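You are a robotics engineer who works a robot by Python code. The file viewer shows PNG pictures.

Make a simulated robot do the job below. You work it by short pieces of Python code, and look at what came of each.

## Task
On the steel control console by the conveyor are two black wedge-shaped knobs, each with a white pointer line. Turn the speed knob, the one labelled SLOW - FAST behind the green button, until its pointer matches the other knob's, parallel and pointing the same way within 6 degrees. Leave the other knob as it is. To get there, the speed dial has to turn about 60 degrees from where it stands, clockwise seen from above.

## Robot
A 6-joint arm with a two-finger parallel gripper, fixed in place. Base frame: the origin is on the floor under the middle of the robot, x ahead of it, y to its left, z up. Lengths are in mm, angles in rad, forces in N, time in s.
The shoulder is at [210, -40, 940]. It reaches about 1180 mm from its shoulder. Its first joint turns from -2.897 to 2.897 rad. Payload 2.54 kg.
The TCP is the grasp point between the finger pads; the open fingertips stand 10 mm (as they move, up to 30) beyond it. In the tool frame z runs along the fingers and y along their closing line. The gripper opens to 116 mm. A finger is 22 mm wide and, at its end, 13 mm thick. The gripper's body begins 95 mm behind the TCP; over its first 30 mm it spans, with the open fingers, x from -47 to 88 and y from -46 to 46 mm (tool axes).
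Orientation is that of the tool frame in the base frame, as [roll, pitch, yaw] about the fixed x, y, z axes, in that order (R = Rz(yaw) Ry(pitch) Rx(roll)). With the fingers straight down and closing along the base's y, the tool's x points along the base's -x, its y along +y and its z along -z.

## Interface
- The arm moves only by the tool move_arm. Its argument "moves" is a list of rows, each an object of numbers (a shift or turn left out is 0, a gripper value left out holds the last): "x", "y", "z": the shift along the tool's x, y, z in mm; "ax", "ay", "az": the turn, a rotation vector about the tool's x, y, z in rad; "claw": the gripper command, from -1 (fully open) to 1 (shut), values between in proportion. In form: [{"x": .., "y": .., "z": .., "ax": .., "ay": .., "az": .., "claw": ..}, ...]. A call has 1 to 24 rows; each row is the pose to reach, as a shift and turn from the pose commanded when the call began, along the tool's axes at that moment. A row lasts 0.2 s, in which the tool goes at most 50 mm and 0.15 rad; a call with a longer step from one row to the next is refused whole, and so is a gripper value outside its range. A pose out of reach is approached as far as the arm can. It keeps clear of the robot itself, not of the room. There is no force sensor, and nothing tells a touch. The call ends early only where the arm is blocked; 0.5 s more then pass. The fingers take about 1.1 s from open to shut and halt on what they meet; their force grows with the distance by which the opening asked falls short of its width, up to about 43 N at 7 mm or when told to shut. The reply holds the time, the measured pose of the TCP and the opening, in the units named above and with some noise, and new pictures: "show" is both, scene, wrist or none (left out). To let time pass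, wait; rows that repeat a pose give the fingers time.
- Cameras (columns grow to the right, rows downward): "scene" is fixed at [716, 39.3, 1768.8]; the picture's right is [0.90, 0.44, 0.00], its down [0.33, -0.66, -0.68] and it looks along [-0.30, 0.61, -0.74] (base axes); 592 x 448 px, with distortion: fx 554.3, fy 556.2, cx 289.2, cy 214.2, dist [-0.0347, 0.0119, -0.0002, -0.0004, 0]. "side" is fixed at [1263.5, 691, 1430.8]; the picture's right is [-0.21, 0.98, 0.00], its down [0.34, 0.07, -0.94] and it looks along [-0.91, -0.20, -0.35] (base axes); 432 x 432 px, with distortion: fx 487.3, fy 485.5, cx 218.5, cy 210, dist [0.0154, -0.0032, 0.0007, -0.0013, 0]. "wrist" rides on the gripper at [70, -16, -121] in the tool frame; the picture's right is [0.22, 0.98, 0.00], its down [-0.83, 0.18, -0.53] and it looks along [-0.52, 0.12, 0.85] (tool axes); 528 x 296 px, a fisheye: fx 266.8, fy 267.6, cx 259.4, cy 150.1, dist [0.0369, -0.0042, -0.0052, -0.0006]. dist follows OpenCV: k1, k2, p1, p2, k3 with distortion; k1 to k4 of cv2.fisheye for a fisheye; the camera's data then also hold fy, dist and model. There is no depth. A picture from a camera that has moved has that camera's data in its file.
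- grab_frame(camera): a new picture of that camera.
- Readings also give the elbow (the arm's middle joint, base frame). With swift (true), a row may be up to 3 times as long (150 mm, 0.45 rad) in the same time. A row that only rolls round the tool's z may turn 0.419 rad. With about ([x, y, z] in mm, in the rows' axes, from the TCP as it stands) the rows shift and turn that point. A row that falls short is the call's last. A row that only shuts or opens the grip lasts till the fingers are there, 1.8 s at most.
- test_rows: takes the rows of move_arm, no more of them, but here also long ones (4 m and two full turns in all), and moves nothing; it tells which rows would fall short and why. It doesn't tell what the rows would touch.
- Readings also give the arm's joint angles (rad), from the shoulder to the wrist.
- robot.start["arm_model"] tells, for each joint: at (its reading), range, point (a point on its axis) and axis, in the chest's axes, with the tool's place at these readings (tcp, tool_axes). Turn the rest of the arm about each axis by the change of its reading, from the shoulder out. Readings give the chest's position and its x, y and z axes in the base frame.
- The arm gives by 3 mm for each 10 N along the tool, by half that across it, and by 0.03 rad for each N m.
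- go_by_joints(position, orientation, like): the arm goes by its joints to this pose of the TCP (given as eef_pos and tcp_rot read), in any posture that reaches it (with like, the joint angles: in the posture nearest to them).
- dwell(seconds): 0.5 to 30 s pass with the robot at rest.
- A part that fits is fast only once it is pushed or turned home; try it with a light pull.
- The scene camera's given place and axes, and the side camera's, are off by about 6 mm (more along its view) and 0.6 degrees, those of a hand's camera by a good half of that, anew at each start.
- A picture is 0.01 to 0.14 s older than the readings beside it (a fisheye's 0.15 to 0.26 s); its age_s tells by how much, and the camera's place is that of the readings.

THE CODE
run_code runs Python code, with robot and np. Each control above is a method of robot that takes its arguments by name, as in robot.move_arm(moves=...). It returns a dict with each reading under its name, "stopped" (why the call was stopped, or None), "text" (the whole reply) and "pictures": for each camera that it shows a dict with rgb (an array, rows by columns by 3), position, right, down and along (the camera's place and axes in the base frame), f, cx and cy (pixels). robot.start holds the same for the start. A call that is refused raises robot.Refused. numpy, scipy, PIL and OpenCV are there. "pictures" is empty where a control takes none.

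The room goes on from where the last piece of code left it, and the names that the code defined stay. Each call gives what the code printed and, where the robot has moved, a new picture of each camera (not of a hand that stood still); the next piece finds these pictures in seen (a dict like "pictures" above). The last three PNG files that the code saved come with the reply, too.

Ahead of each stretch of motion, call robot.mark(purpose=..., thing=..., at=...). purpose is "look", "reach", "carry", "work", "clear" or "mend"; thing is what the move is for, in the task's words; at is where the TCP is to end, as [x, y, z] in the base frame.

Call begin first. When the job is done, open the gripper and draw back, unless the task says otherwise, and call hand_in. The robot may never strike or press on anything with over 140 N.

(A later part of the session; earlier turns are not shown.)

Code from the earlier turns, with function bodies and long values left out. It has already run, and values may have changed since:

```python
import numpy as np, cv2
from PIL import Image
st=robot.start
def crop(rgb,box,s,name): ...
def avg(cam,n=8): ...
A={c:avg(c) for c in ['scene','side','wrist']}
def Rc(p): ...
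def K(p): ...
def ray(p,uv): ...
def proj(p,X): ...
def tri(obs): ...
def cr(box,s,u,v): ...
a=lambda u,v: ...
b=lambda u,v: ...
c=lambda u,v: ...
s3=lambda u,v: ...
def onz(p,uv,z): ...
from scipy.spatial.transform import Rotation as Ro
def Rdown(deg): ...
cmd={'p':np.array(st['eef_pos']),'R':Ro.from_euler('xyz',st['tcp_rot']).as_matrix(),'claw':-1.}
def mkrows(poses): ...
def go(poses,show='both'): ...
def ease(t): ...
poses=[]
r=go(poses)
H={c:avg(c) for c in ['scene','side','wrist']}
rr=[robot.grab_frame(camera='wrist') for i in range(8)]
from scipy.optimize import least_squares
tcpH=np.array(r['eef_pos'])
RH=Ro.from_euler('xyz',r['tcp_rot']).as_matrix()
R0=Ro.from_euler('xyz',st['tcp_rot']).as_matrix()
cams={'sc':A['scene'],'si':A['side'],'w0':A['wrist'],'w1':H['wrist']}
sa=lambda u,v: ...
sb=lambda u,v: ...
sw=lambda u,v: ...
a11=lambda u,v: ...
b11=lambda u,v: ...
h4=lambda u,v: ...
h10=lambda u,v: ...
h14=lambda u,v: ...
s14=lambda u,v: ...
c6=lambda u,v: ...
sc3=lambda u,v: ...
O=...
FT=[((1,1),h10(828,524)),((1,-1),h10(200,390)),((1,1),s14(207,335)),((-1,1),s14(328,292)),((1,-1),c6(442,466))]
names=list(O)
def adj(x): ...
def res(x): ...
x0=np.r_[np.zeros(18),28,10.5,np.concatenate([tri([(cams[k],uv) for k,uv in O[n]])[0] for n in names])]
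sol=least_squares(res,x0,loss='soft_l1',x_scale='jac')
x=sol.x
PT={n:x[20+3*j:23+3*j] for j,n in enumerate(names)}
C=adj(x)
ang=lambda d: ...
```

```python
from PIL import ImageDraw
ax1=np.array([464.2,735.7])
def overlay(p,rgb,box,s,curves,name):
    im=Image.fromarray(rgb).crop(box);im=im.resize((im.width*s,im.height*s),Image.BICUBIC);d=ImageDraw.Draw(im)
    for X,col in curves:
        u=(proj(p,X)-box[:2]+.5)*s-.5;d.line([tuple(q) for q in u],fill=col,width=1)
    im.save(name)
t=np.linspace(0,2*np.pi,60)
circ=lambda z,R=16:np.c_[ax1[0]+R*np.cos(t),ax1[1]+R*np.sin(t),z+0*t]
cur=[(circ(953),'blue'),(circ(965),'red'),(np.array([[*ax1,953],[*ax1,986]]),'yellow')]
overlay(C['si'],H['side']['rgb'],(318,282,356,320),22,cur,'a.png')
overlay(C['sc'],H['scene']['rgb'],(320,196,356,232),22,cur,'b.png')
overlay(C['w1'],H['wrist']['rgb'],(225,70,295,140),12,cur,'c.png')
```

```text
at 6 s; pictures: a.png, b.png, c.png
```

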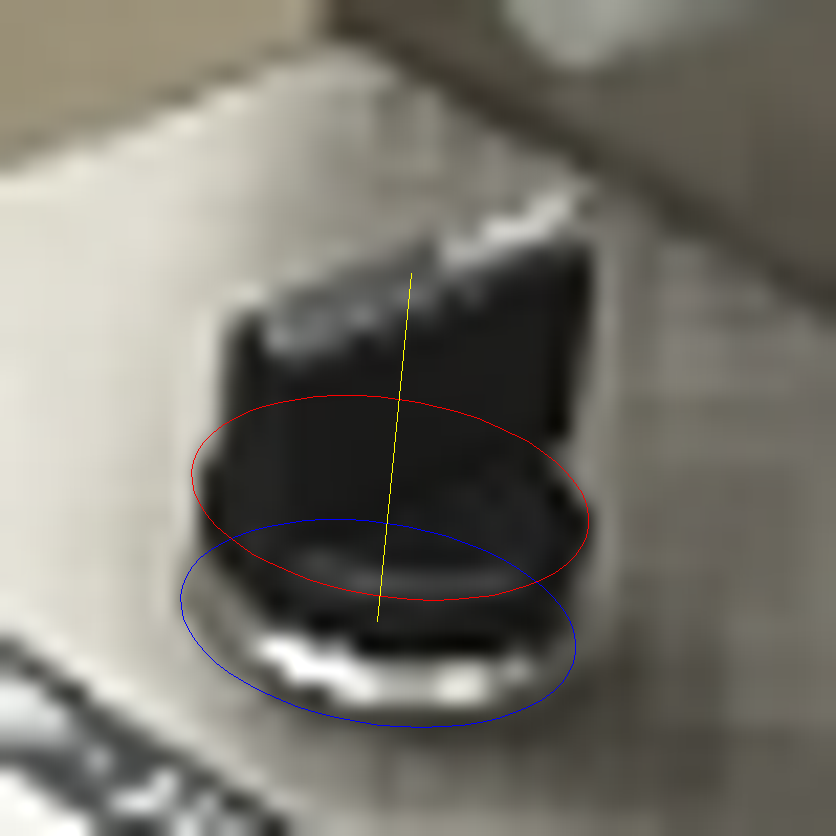

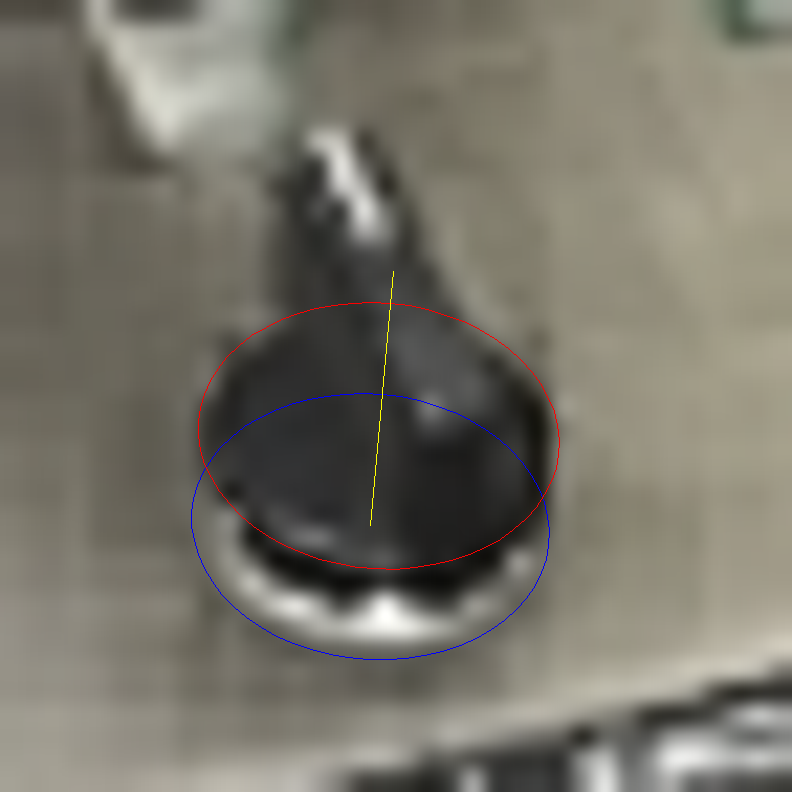

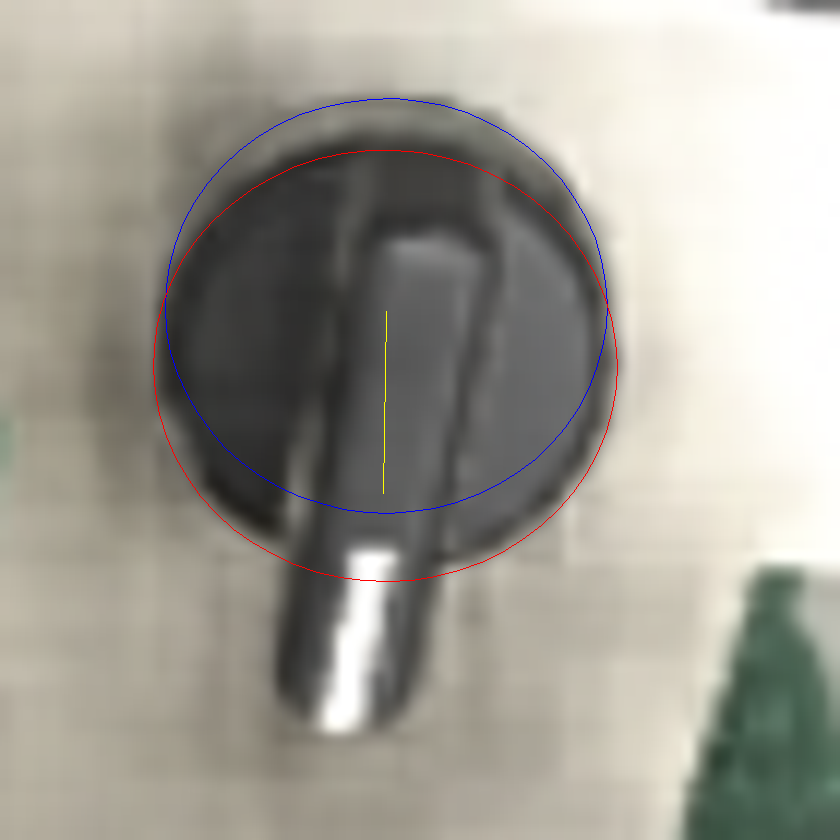

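```python
goal=np.array([464.6,735.3,996.5])
robot.mark(purpose='reach',thing='speed knob (SLOW - FAST)',at=goal.tolist())
pa=cmd['p'].copy();pb=pa+(goal-tcpH)
poses=[]
N=7
for i in range(1,N+1):
    s=ease(i/N);h=ease(min(1,i/4))
    p=pa+(pb-pa)*np.array([h,h,s])
    poses.append((p,Rdown(313+2.6*h),0.35+0.17*s))
r2=go(poses)
G={c:avg(c,5) for c in ['scene','side','wrist']}
crop(G['wrist']['rgb'],(205,75,335,185),8,'a.png')
crop(G['side']['rgb'],(310,260,370,325),14,'b.png')
crop(G['scene']['rgb'],(310,175,370,235),14,'c.png')
```

```text
clock: 8.1
eef_pos: [465.3, 736.3, 998.9]
tcp_rot: [3.139, 0.002, -0.779]
finger_gap: 28.0
joint angles: [-1.253, 0.805, 0.0, 1.58, 0.003, 1.571, -1.112]
elbow: [311.3, 263.9, 1246.8]
joints allow a turn about the tool's z of: [4.014, -1.745]
chest position: [211.1, 1.0, 939.0]
chest axes: [[1.0, 0.0, -0.0007], [0.0, 1.0, -0.002], [0.0007, 0.002, 1.0]]
at 8 s; pictures: scene, wrist, side, a.png, b.png, c.png
```

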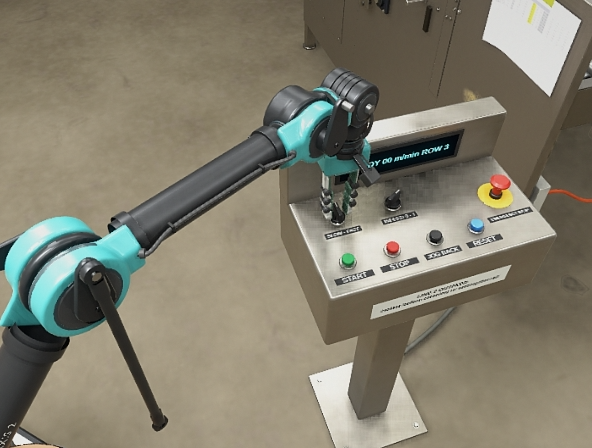

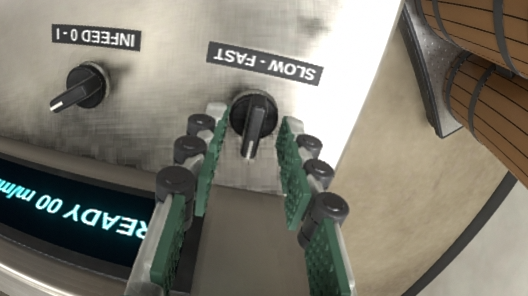

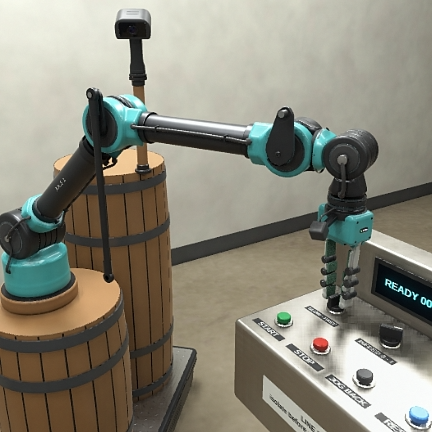

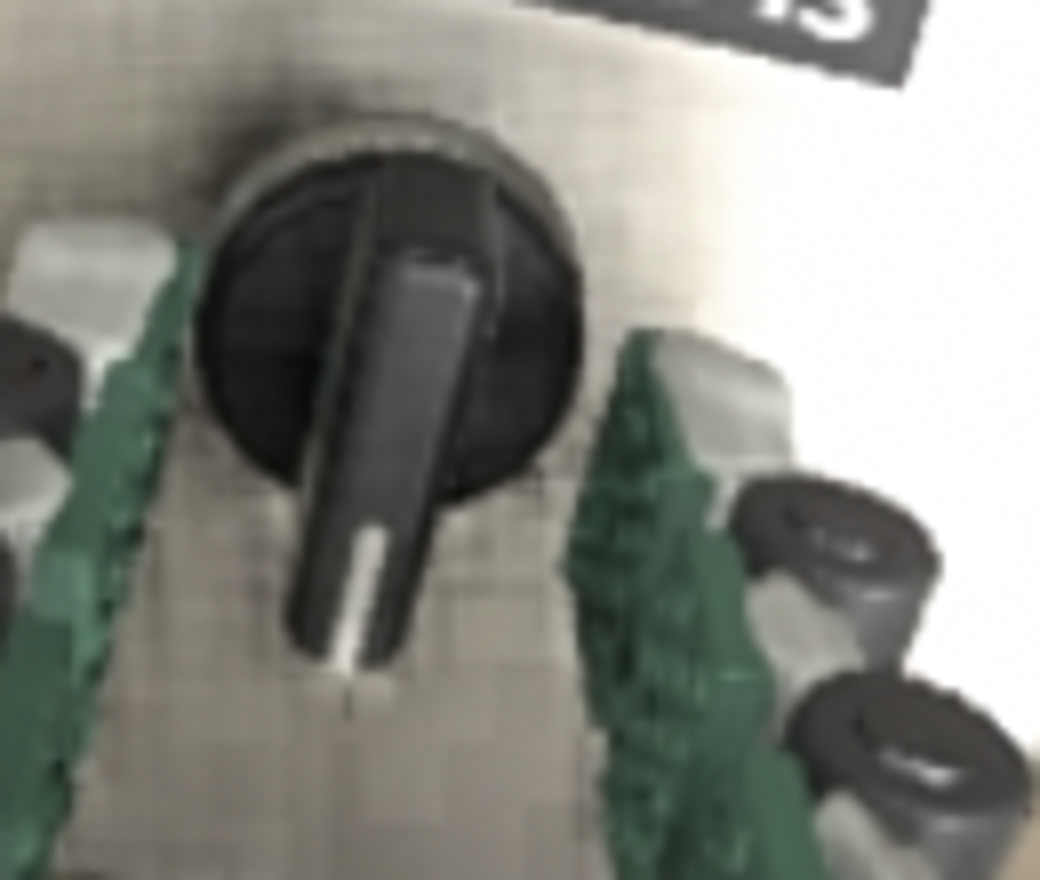

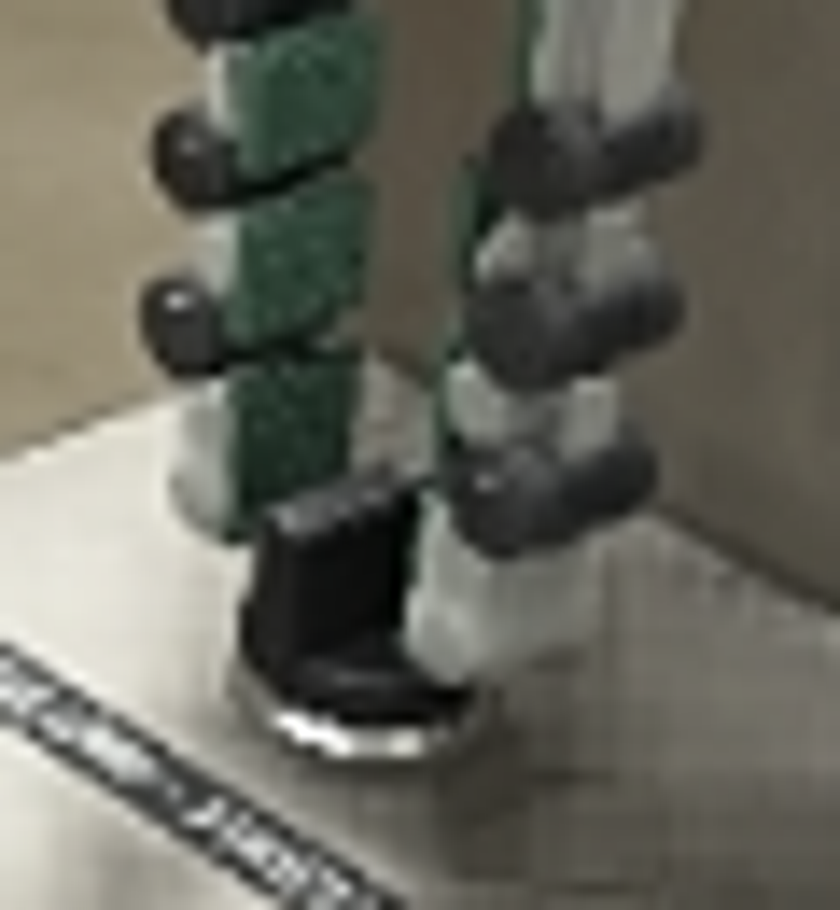

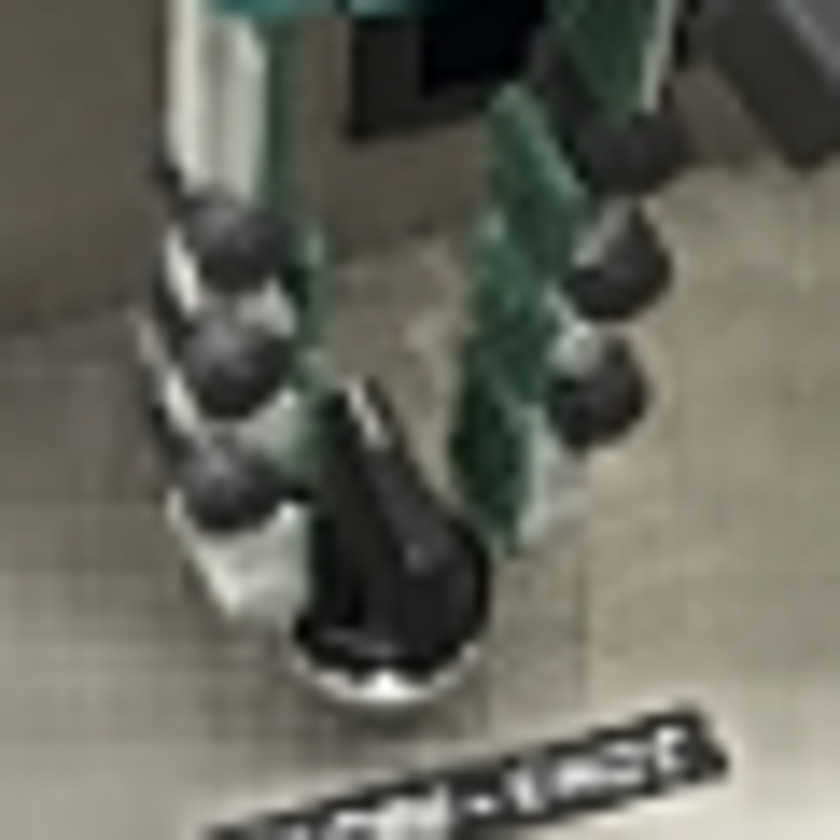

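```python
def wcam(p,Rt):
    p=dict(p);dR=Ro.from_rotvec(Rt@x[15:18]).as_matrix();p['position']=p['position']+Rt@x[12:15]
    for n in('right','down','along'):p[n]=dR@p[n]
    return p
RG=Ro.from_euler('xyz',r2['tcp_rot']).as_matrix();tG=np.array(r2['eef_pos'])
W2=wcam(G['wrist'],RG)
g8=lambda u,v:cr((205,75),8,u,v)
for n,uv,z in [('tip',(344,672),986.7),('in',(375,524),986.4),('tail',(432,265),985.8)]:
    X=onz(W2,g8(*uv),z);print(n,X.round(1),PT[n+'1'].round(1),'tool',(RG.T@(X-tG)).round(1))
X1,e=tri([(W2,g8(626,332)),(C['si'],cr((310,260),14,238,546))]);print(X1.round(1),e,(RG.T@(X1-tG)).round(1))
X2,e=tri([(W2,g8(203,243)),(C['sc'],cr((310,175),14,508,555))]);print(X2.round(1),e,(RG.T@(X2-tG)).round(1))
print(cmd['p'],tG)
print(onz(W2,g8(904,88),952.9),PT['l1_bl'])
```

```text
tip [452.1 749.  986.7] [452.2 747.5 987.1] tool [-18.3   0.2  12.2]
in [461.5 740.2 986.4] [461.5 738.3 986.4] tool [-5.4 -0.1 12.5]
tail [476.2 726.2 985.8] [476.4 723.9 985.8] tool [14.9 -0.5 13.1]
[458.3 719.8 971.1] [array([ 0.1, -0. ]), array([ 0., -0.])] [ 6.7 16.6 27.8]
[479.9 744.3 967.2] [array([0.3, 0.5]), array([0.2, 0.1])] [  4.8 -16.1  31.6]
[465.  737.3 995.9] [465.3 736.3 998.9]
[457.40986335 692.01174458 952.9       ] [457.81541626 689.37545793 953.00348074]
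at 8 s; pictures: none, as the robot has not moved
```

```python
robot.mark(purpose='reach',thing='speed knob (SLOW - FAST)',at=[465,736,998])
r3=go([(cmd['p'],cmd['R'],1.0)])
J={c:avg(c,5) for c in ['scene','side','wrist']}
crop(J['wrist']['rgb'],(205,75,335,185),8,'a.png')
crop(J['side']['rgb'],(310,260,370,325),14,'b.png')
crop(J['scene']['rgb'],(310,175,370,235),14,'c.png')
```

```text
clock: 8.9
eef_pos: [465.6, 736.1, 999.1]
tcp_rot: [-3.137, -0.001, -0.78]
finger_gap: 9.9
joint angles: [-1.253, 0.799, 0.0, 1.583, -0.002, 1.564, -1.107]
elbow: [307.2, 263.6, 1246.6]
joints allow a turn about the tool's z of: [4.014, -1.745]
chest position: [211.1, 1.1, 939.0]
chest axes: [[1.0, 0.0, -0.0007], [0.0, 1.0, -0.0021], [0.0007, 0.0021, 1.0]]
at 9 s; pictures: scene, wrist, side, a.png, b.png, c.png
```

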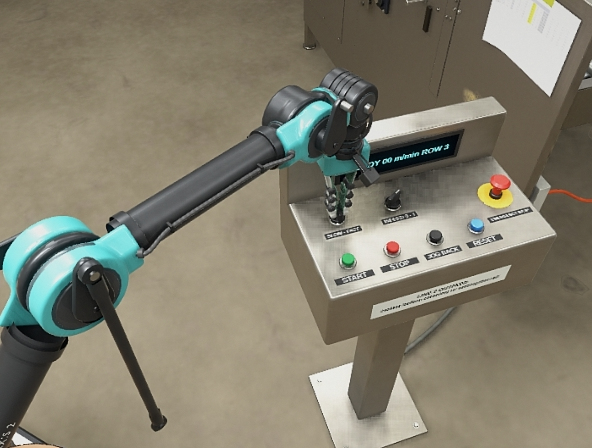

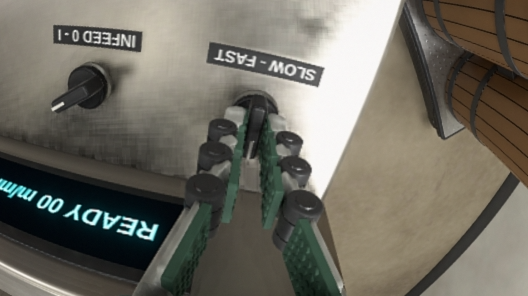

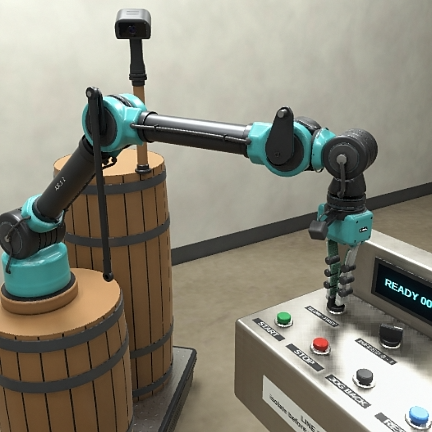

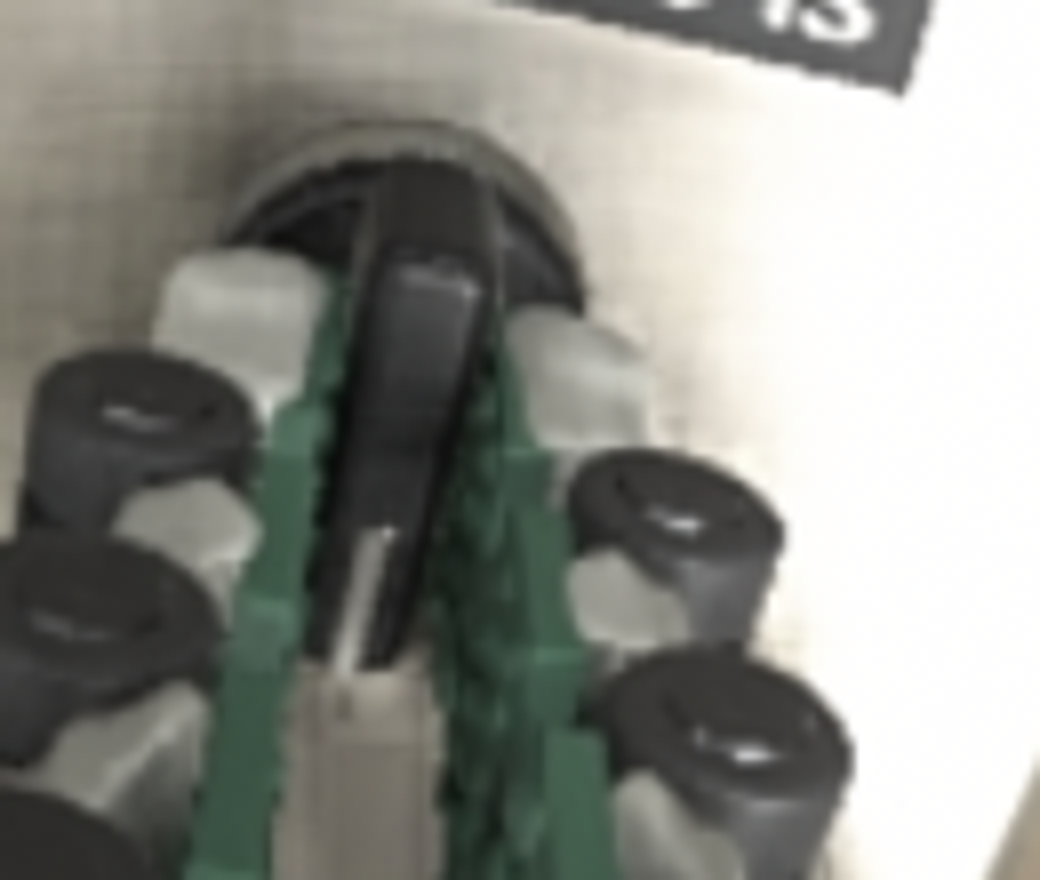

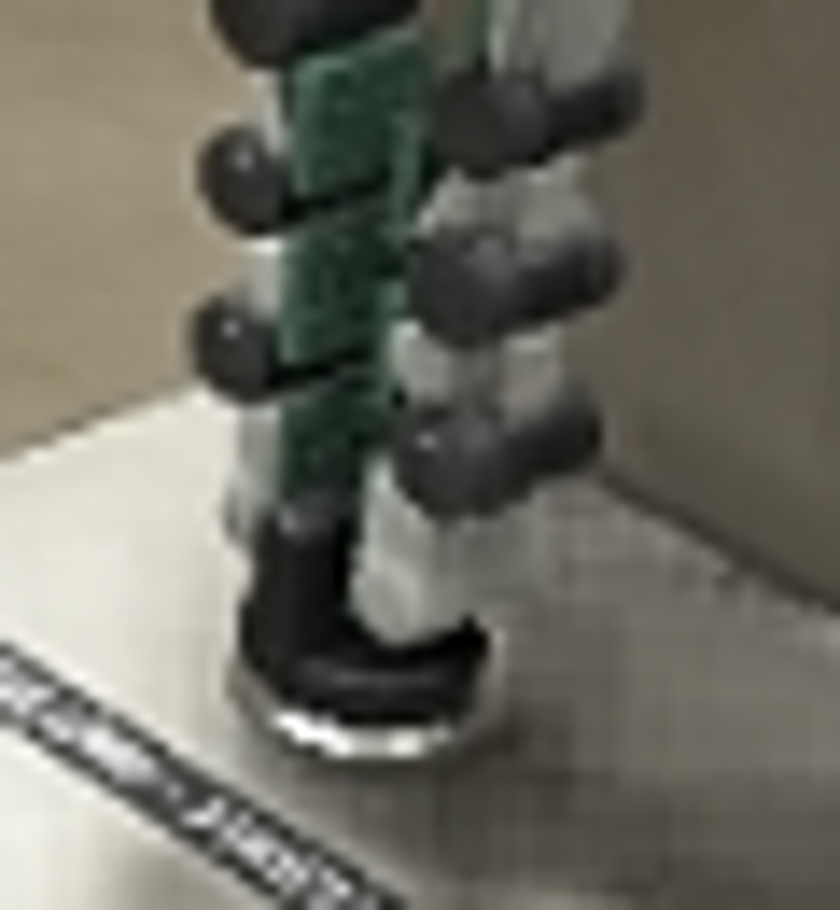

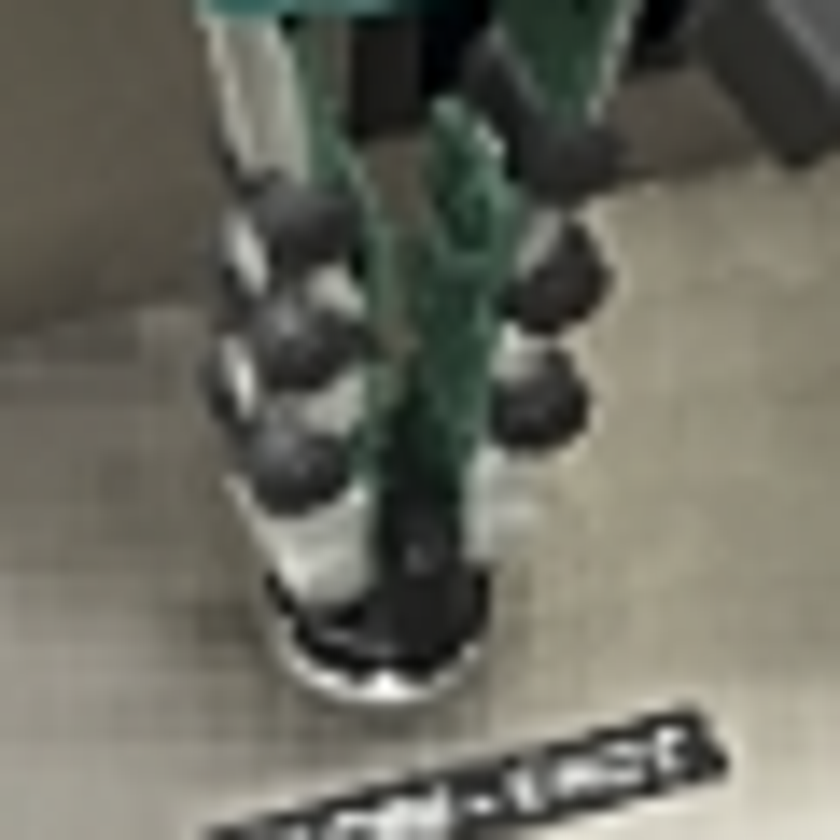

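```python
robot.mark(purpose='work',thing='speed knob (SLOW - FAST)',at=[465,736,998])
off=np.array([-1.0,0,0]);piv=cmd['p']+cmd['R']@off
poses=[]
N=12
for i in range(1,N+1):
    R=Rdown(315.6-60.5*ease(i/N));poses.append((piv-R@off,R,1.0))
r4=go(poses)
L={c:avg(c,6) for c in ['scene','side','wrist']}
crop(L['wrist']['rgb'],(205,75,335,185),8,'a.png')
crop(L['wrist']['rgb'],(40,0,400,296),3,'b.png')
crop(L['side']['rgb'],(310,260,420,360),9,'c.png')
```

```text
clock: 11.6
eef_pos: [465.8, 736.9, 998.1]
tcp_rot: [-3.136, 0.002, -1.832]
finger_gap: 9.9
joint angles: [-1.253, 0.803, 0.0, 1.58, -0.005, 1.566, -0.058]
elbow: [312.3, 265.1, 1249.3]
joints allow a turn about the tool's z of: [2.967, -2.967]
chest position: [211.3, 1.0, 938.9]
chest axes: [[1.0, -0.0001, -0.0008], [0.0001, 1.0, -0.0021], [0.0008, 0.0021, 1.0]]
at 12 s; pictures: scene, wrist, side, a.png, b.png, c.png
```

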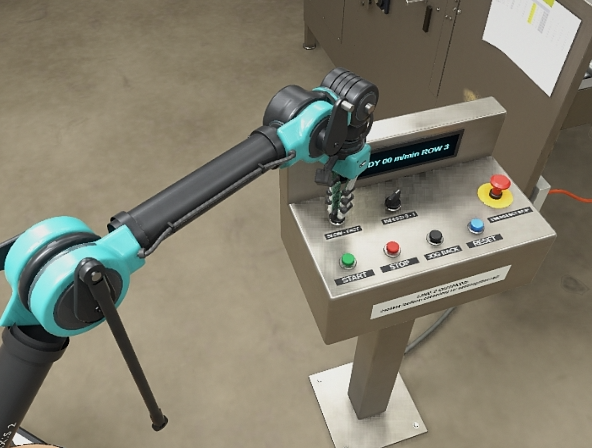

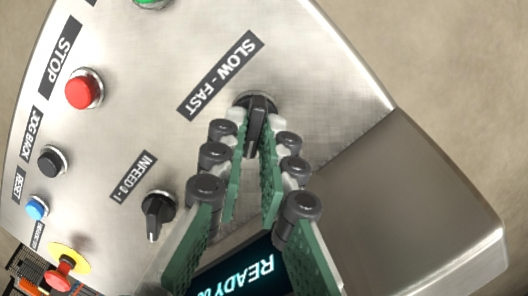

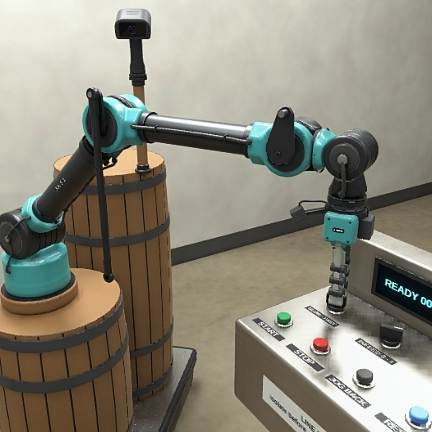

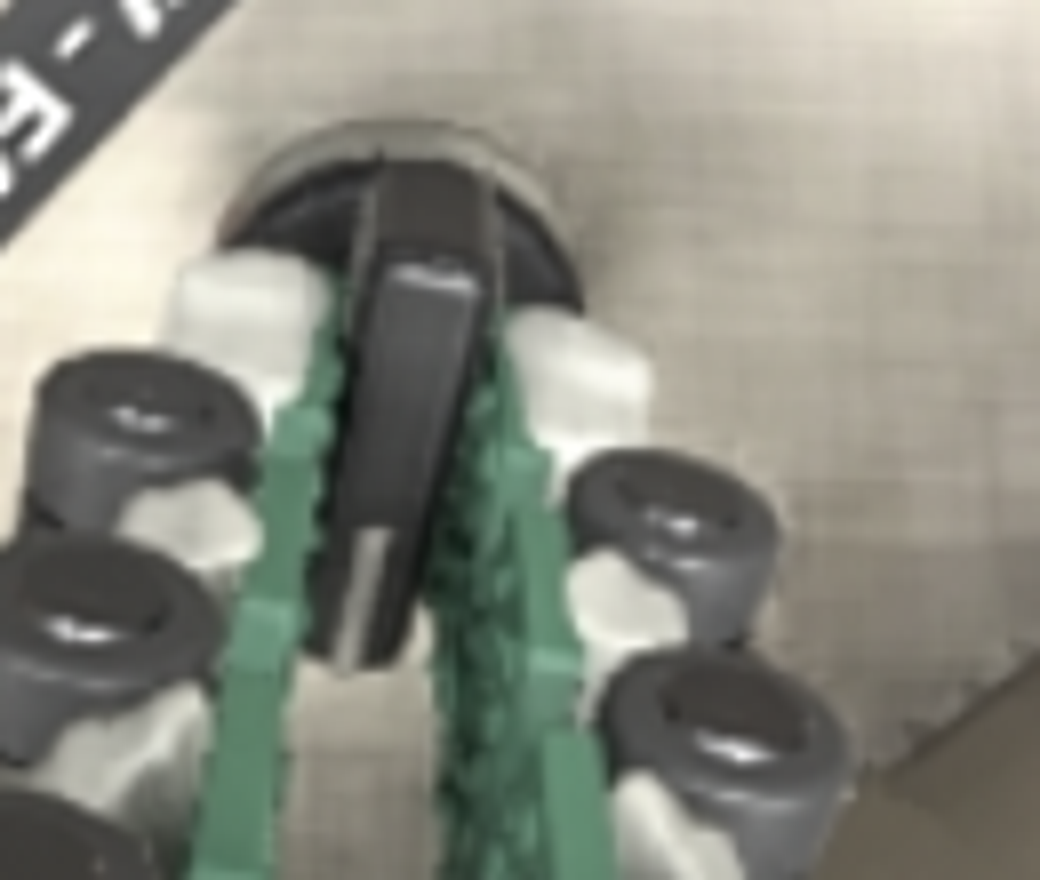

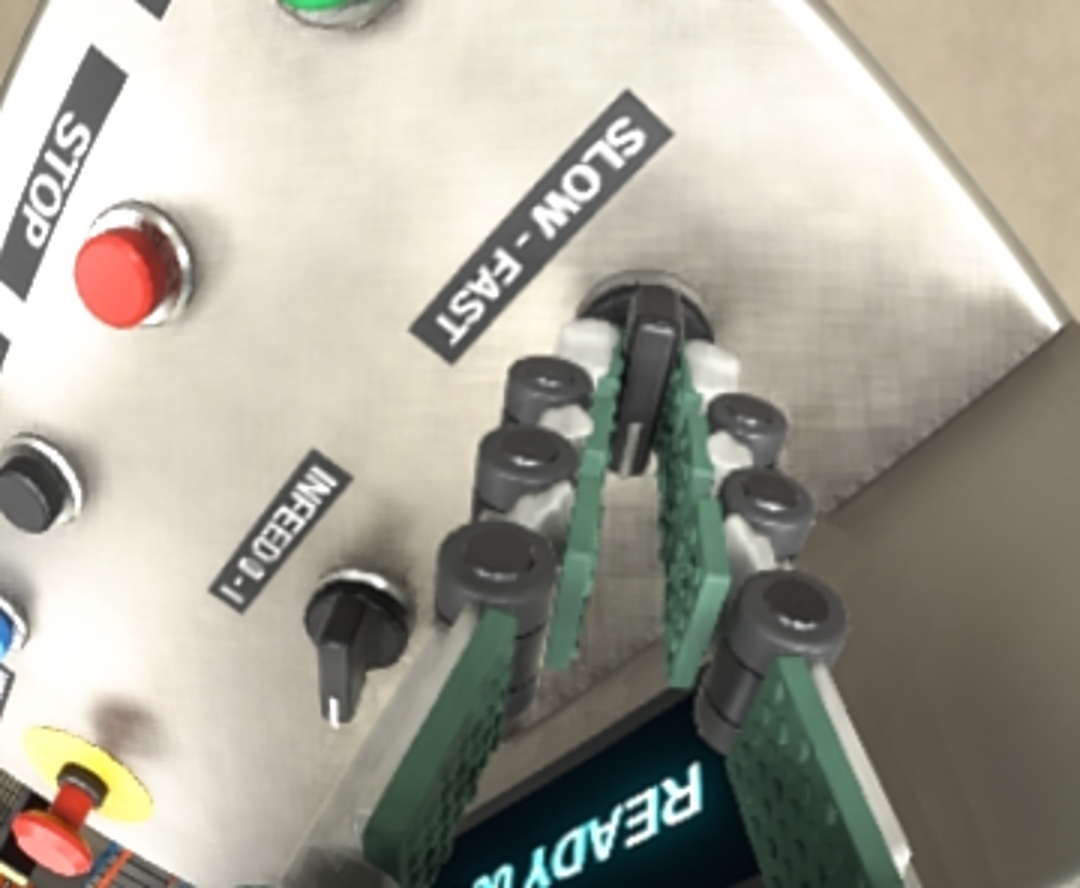

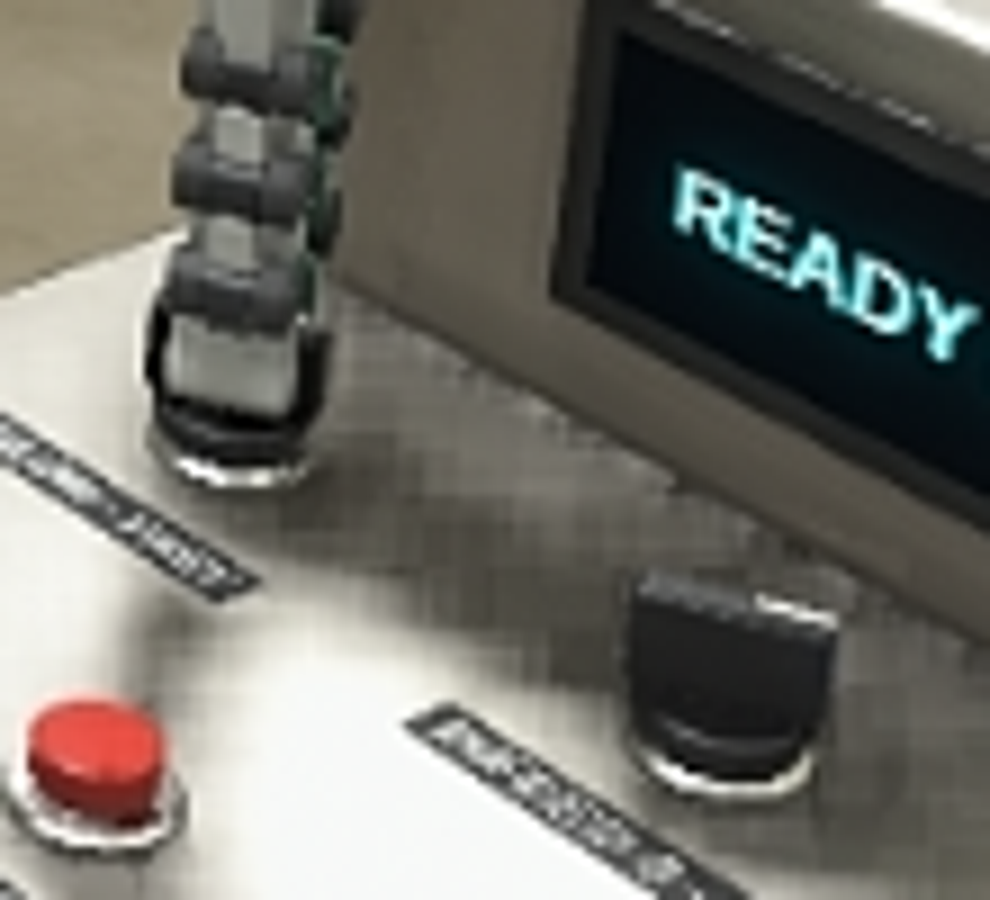

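```python
RL=Ro.from_euler('xyz',r4['tcp_rot']).as_matrix();W4=wcam(L['wrist'],RL)
print('knob1',ang(onz(W4,g8(345,672),986.5)-onz(W4,g8(434,270),986)),ang(onz(W4,g8(345,672),986.5)-onz(W4,g8(375,528),986.5)))
cur=[]
for cen in [(onz(W4,g8(345,672),986.5)),onz(W4,cr((40,0),3,333,726),986.5)]:
    d=np.array([np.cos(np.radians(75.1)),np.sin(np.radians(75.1)),0]);cur.append((np.array([cen-d*s for s in np.linspace(-5,38,10)]),'red'))
overlay(W4,L['wrist']['rgb'],(130,182,185,250),14,cur,'a.png')
overlay(W4,L['wrist']['rgb'],(225,90,290,170),12,cur,'b.png')
```

```text
knob1 76.2204044147583 76.82638309652732
at 12 s; pictures: a.png, b.png
```

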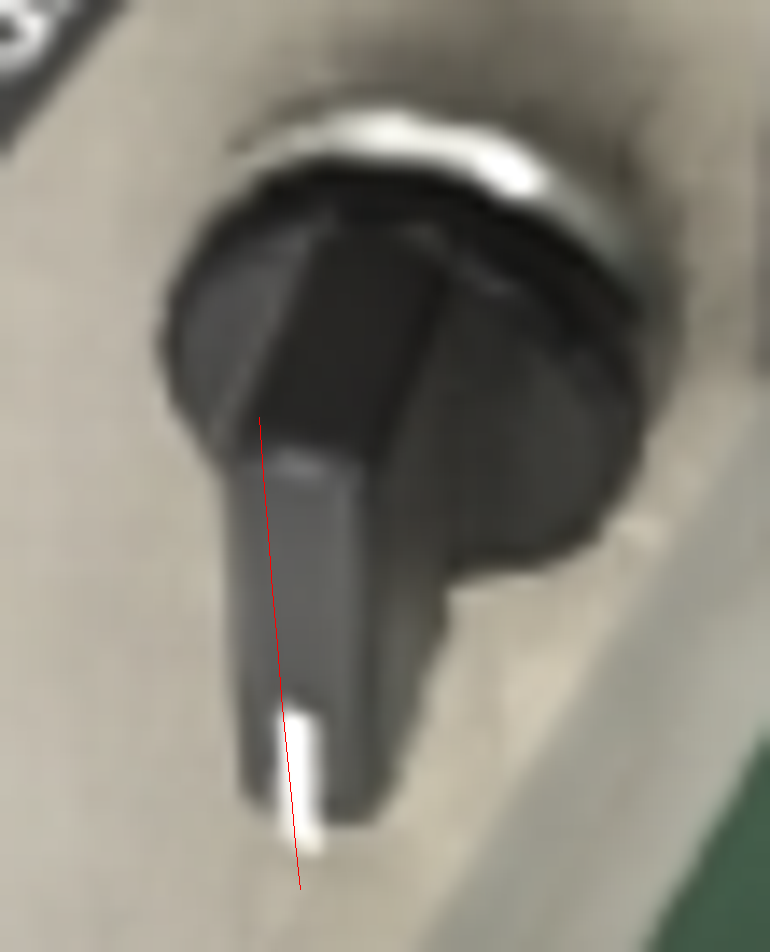

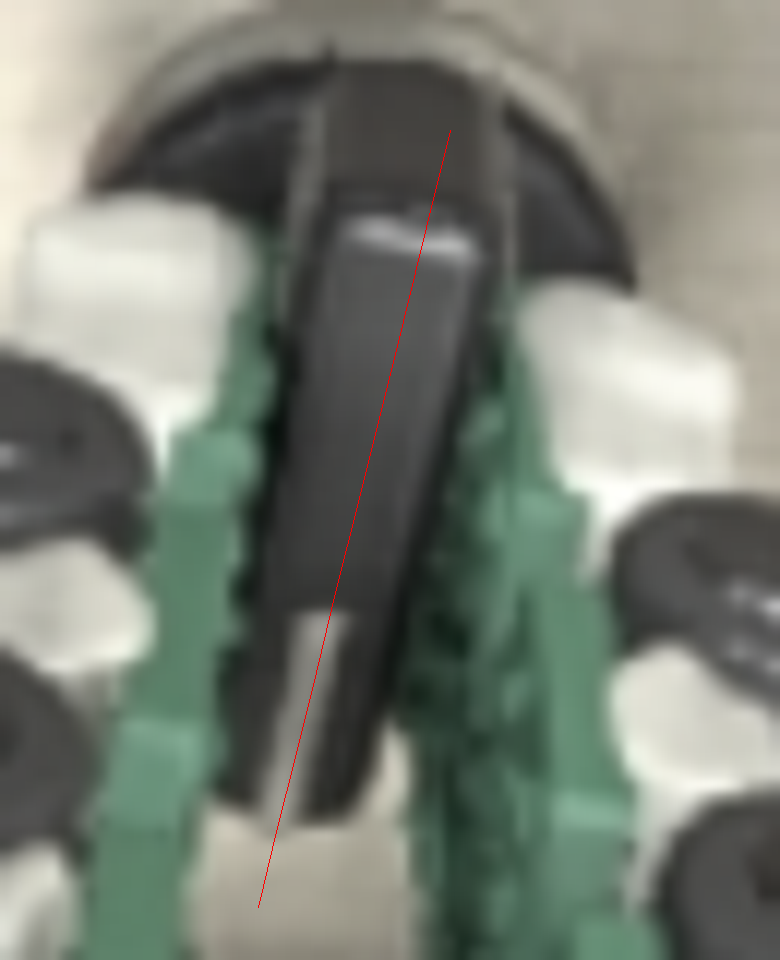

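```python
k14=lambda u,v:cr((130,182),14,u,v)
def dirz(p,u0,u1,z0=986,z1=986): return round(ang(onz(p,u1,z1)-onz(p,u0,z0)),1)
print('white',dirz(W4,k14(296,712),k14(303,850)))
print('tail-tip',dirz(W4,k14(296,465),k14(303,850)),dirz(W4,k14(296,465),k14(303,850),985.3,986.7))
print('left edge',dirz(W4,k14(225,480),k14(240,790)),'right edge',dirz(W4,k14(362,480),k14(372,800)))
for n,u in [('tip2',k14(303,850)),('in2',k14(296,712)),('tail2',k14(296,465))]:
    X,e=tri([(W4,u)]+[(C[k],uv) for k,uv in O[n] if k!='w0']);print(n,X.round(1),e)
# hover and grasp views of knob 2
crop(G['wrist']['rgb'],(45,55,120,120),13,'a.png')
print('labels',dirz(W4,cr((40,0),3,675,133),cr((40,0),3,241,613),953,953))
```

```text
white 73.5
tail-tip 72.7 73.4
left edge 73.1 right edge 74.0
tip2 [554.4 836.4 987.6] [array([2.2, 0.6]), array([0.4, 0.1]), array([-0.4, -0.4]), array([-0.5, -1.6])]
in2 [550.9 823.6 987.5] [array([2.1, 0.7]), array([0.3, 0.2]), array([-0.3, -0.4]), array([-0.7, -1.4])]
tail2 [545.6 804.6 985.4] [array([2. , 0.2]), array([ 0.5, -0. ]), array([-0.3, -0.4]), array([-0.1, -1.3])]
labels 43.3
at 12 s; pictures: a.png
```

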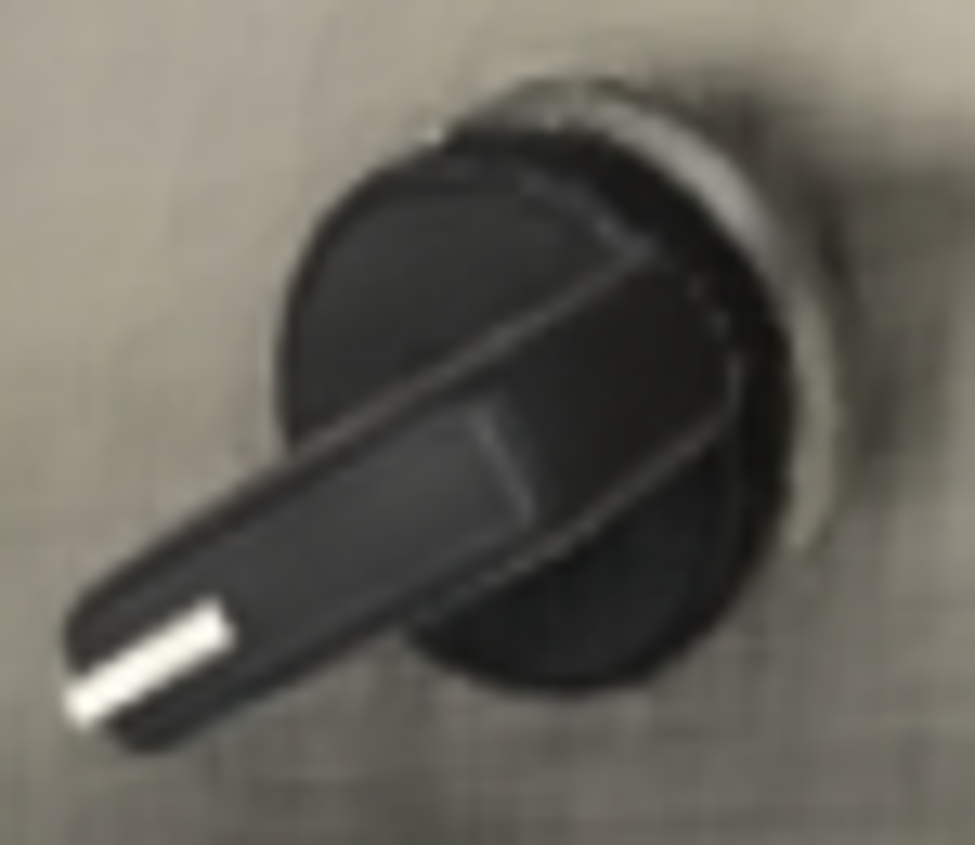

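```python
b3=lambda u,v:cr((40,0),3,u,v)
obs={'l1_bl':b3(675,133),'l1_fl':b3(628,89),'l1_fr':b3(408,330),'l1_br':b3(452,366),'l2_fl':b3(314,448),'l2_bl':b3(354,477),'l2_fr':b3(207,591),'l2_br':b3(241,614),'red':b3(114,277),'black':b3(20,491),'tip2':k14(303,850),'stopA':b3(91,44),'stopB':b3(25,302)}
def mv(p,y):
    p=dict(p);dR=Ro.from_rotvec(y[3:]).as_matrix();p['position']=p['position']+y[:3]
    for n in('right','down','along'):p[n]=dR@p[n]
    return p
f=lambda y:np.concatenate([proj(mv(W4,y),PT[n])[0]-uv for n,uv in obs.items()])
s=least_squares(f,np.zeros(6),loss='soft_l1',x_scale=[1,1,1,.005,.005,.005]);print(s.x.round(3),s.fun.round(1))
W5=mv(W4,s.x)
print('k1',dirz(W5,g8(434,270),g8(345,672),985.5,986.7),dirz(W5,g8(375,528),g8(345,672)))
print('k2',dirz(W5,k14(296,465),k14(303,850),985.5,986.7),dirz(W5,k14(296,712),k14(303,850)))
q=lambda u,v:cr((45,55),13,u,v)
print('grasp view k2',dirz(W2,q(503,462),q(75,710),985.5,986.7),dirz(W2,q(228,618),q(75,710)),'k1 then',dirz(W2,g8(432,265),g8(344,672),985.5,986.7))
```

```text
[-0.084 -4.655 -1.074  0.007 -0.01   0.034] [  0.4  -0.6   0.3  -0.3   0.    0.2  -0.5  -0.1  -0.3  -0.1  -0.2   0.3
   0.4  -0.3  -0.2  -0.5  -0.1   0.6   1.2   1.8  -0.6  -0.1  10.5   7.9
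 -10.4 -10.1]
k1 78.1 78.8
k2 75.1 75.3
grasp view k2 75.8 76.0 k1 then 136.6
at 12 s; pictures: none, as the robot has not moved
```

```python
RJ=Ro.from_euler('xyz',r3['tcp_rot']).as_matrix();W3=wcam(J['wrist'],RJ)
def topview(p,rgb,z=953,s=4):
    # console-aligned orthographic view
    u=np.array([np.cos(np.radians(45.3)),np.sin(np.radians(45.3))]);n=np.array([-u[1],u[0]])
    U,V=np.meshgrid(np.arange(-70,180,1/s),np.arange(40,-70,-1/s))
    X=np.c_[ax1[0]+U.ravel()*u[0]+V.ravel()*n[0],ax1[1]+U.ravel()*u[1]+V.ravel()*n[1],np.full(U.size,z)]
    m=proj(p,X).astype(np.float32).reshape(*U.shape,2)
    return cv2.remap(rgb,m[...,0],m[...,1],cv2.INTER_CUBIC)
T=[topview(C['w1'],H['wrist']['rgb']),topview(W3,J['wrist']['rgb']),topview(W4,L['wrist']['rgb'])]
Image.fromarray(np.vstack(T)).save('a.png')
Image.fromarray(np.vstack([topview(W3,J['wrist']['rgb'],986),topview(W5,L['wrist']['rgb'],986)])).save('b.png')
```

```text
at 12 s; pictures: a.png, b.png
```

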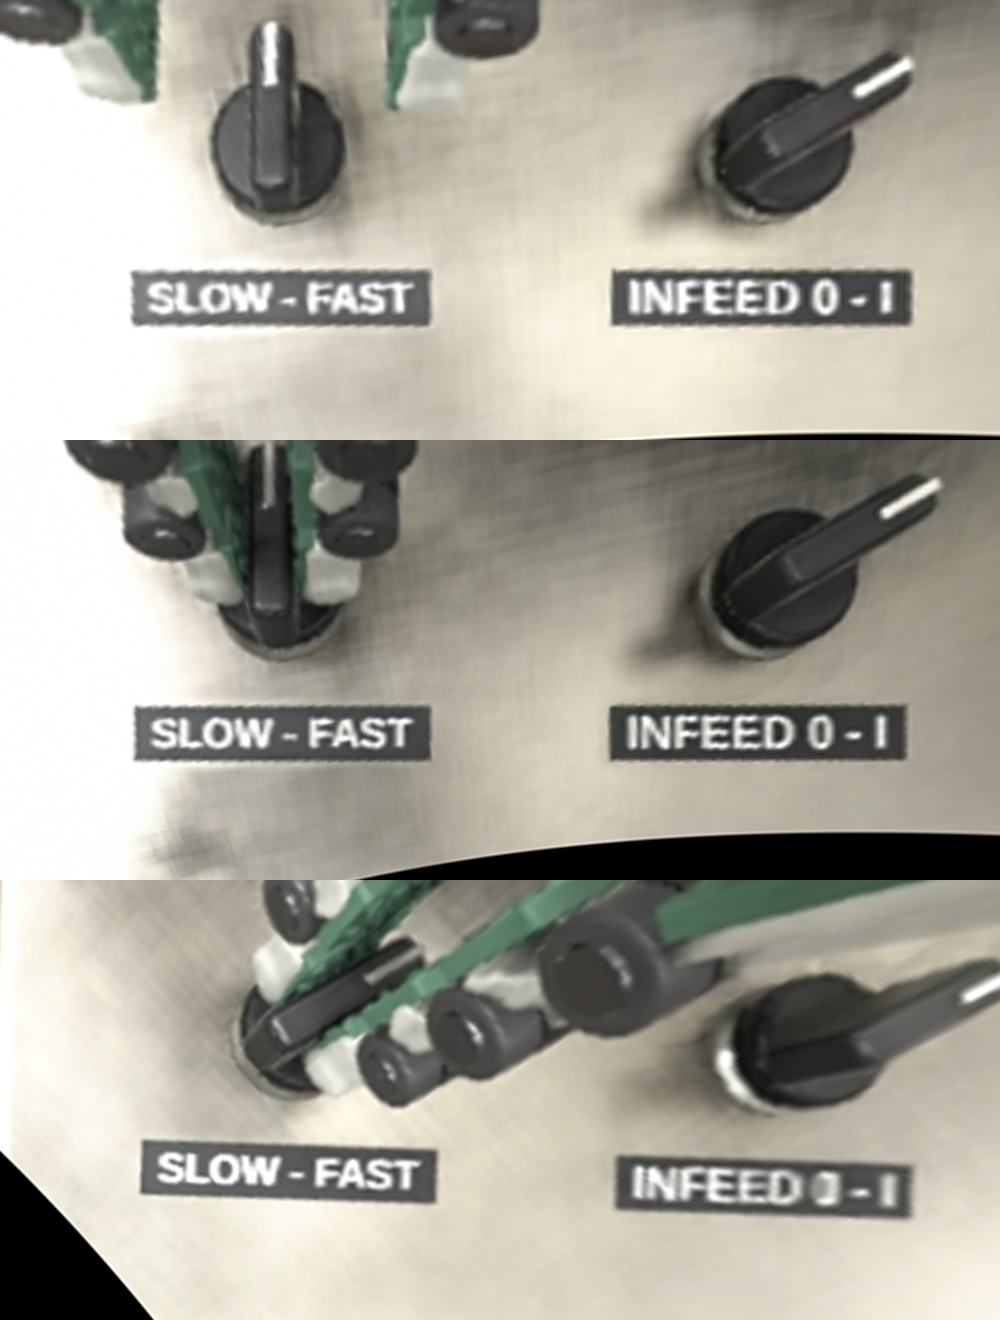

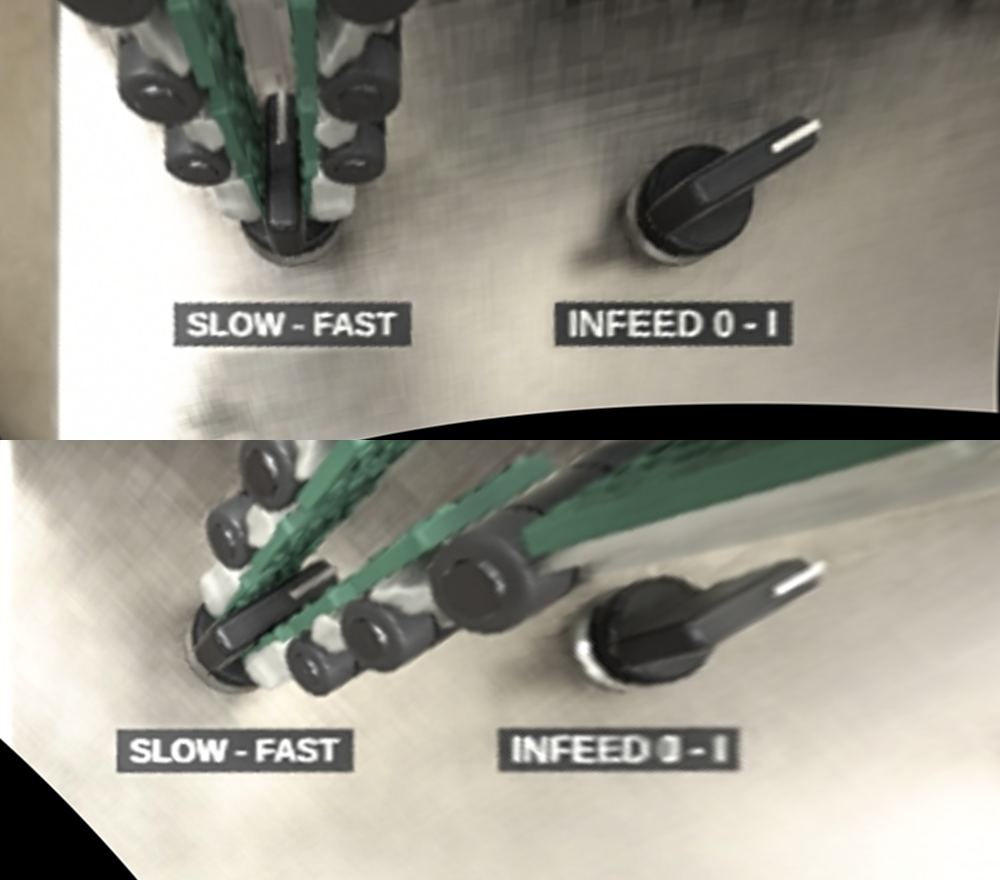

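```python
robot.mark(purpose='work',thing='speed knob (SLOW - FAST)',at=[465,736,998])
poses=[]
for d in (1.5,2.7):
    R=Rdown(255.1-d);poses.append((piv-R@off,R,1.0))
r5=go(poses)
M=avg('wrist',6);RM=Ro.from_euler('xyz',r5['tcp_rot']).as_matrix();W6=wcam(M,RM)
Image.fromarray(topview(W6,M['rgb'],986)).save('a.png')
crop(M['rgb'],(205,75,335,185),8,'b.png')
crop(M['rgb'],(130,182,195,255),13,'c.png')
```

```text
clock: 12.3
eef_pos: [465.9, 736.8, 998.1]
tcp_rot: [-3.139, 0.004, -1.879]
finger_gap: 9.9
joint angles: [-1.253, 0.801, 0.0, 1.581, -0.003, 1.566, -0.009]
elbow: [308.0, 264.3, 1249.1]
joints allow a turn about the tool's z of: [2.967, -2.967]
chest position: [211.3, 1.2, 938.9]
chest axes: [[1.0, 0.0, -0.0009], [0.0, 1.0, -0.0022], [0.0009, 0.0022, 1.0]]
at 12 s; pictures: scene, wrist, side, a.png, b.png, c.png
```

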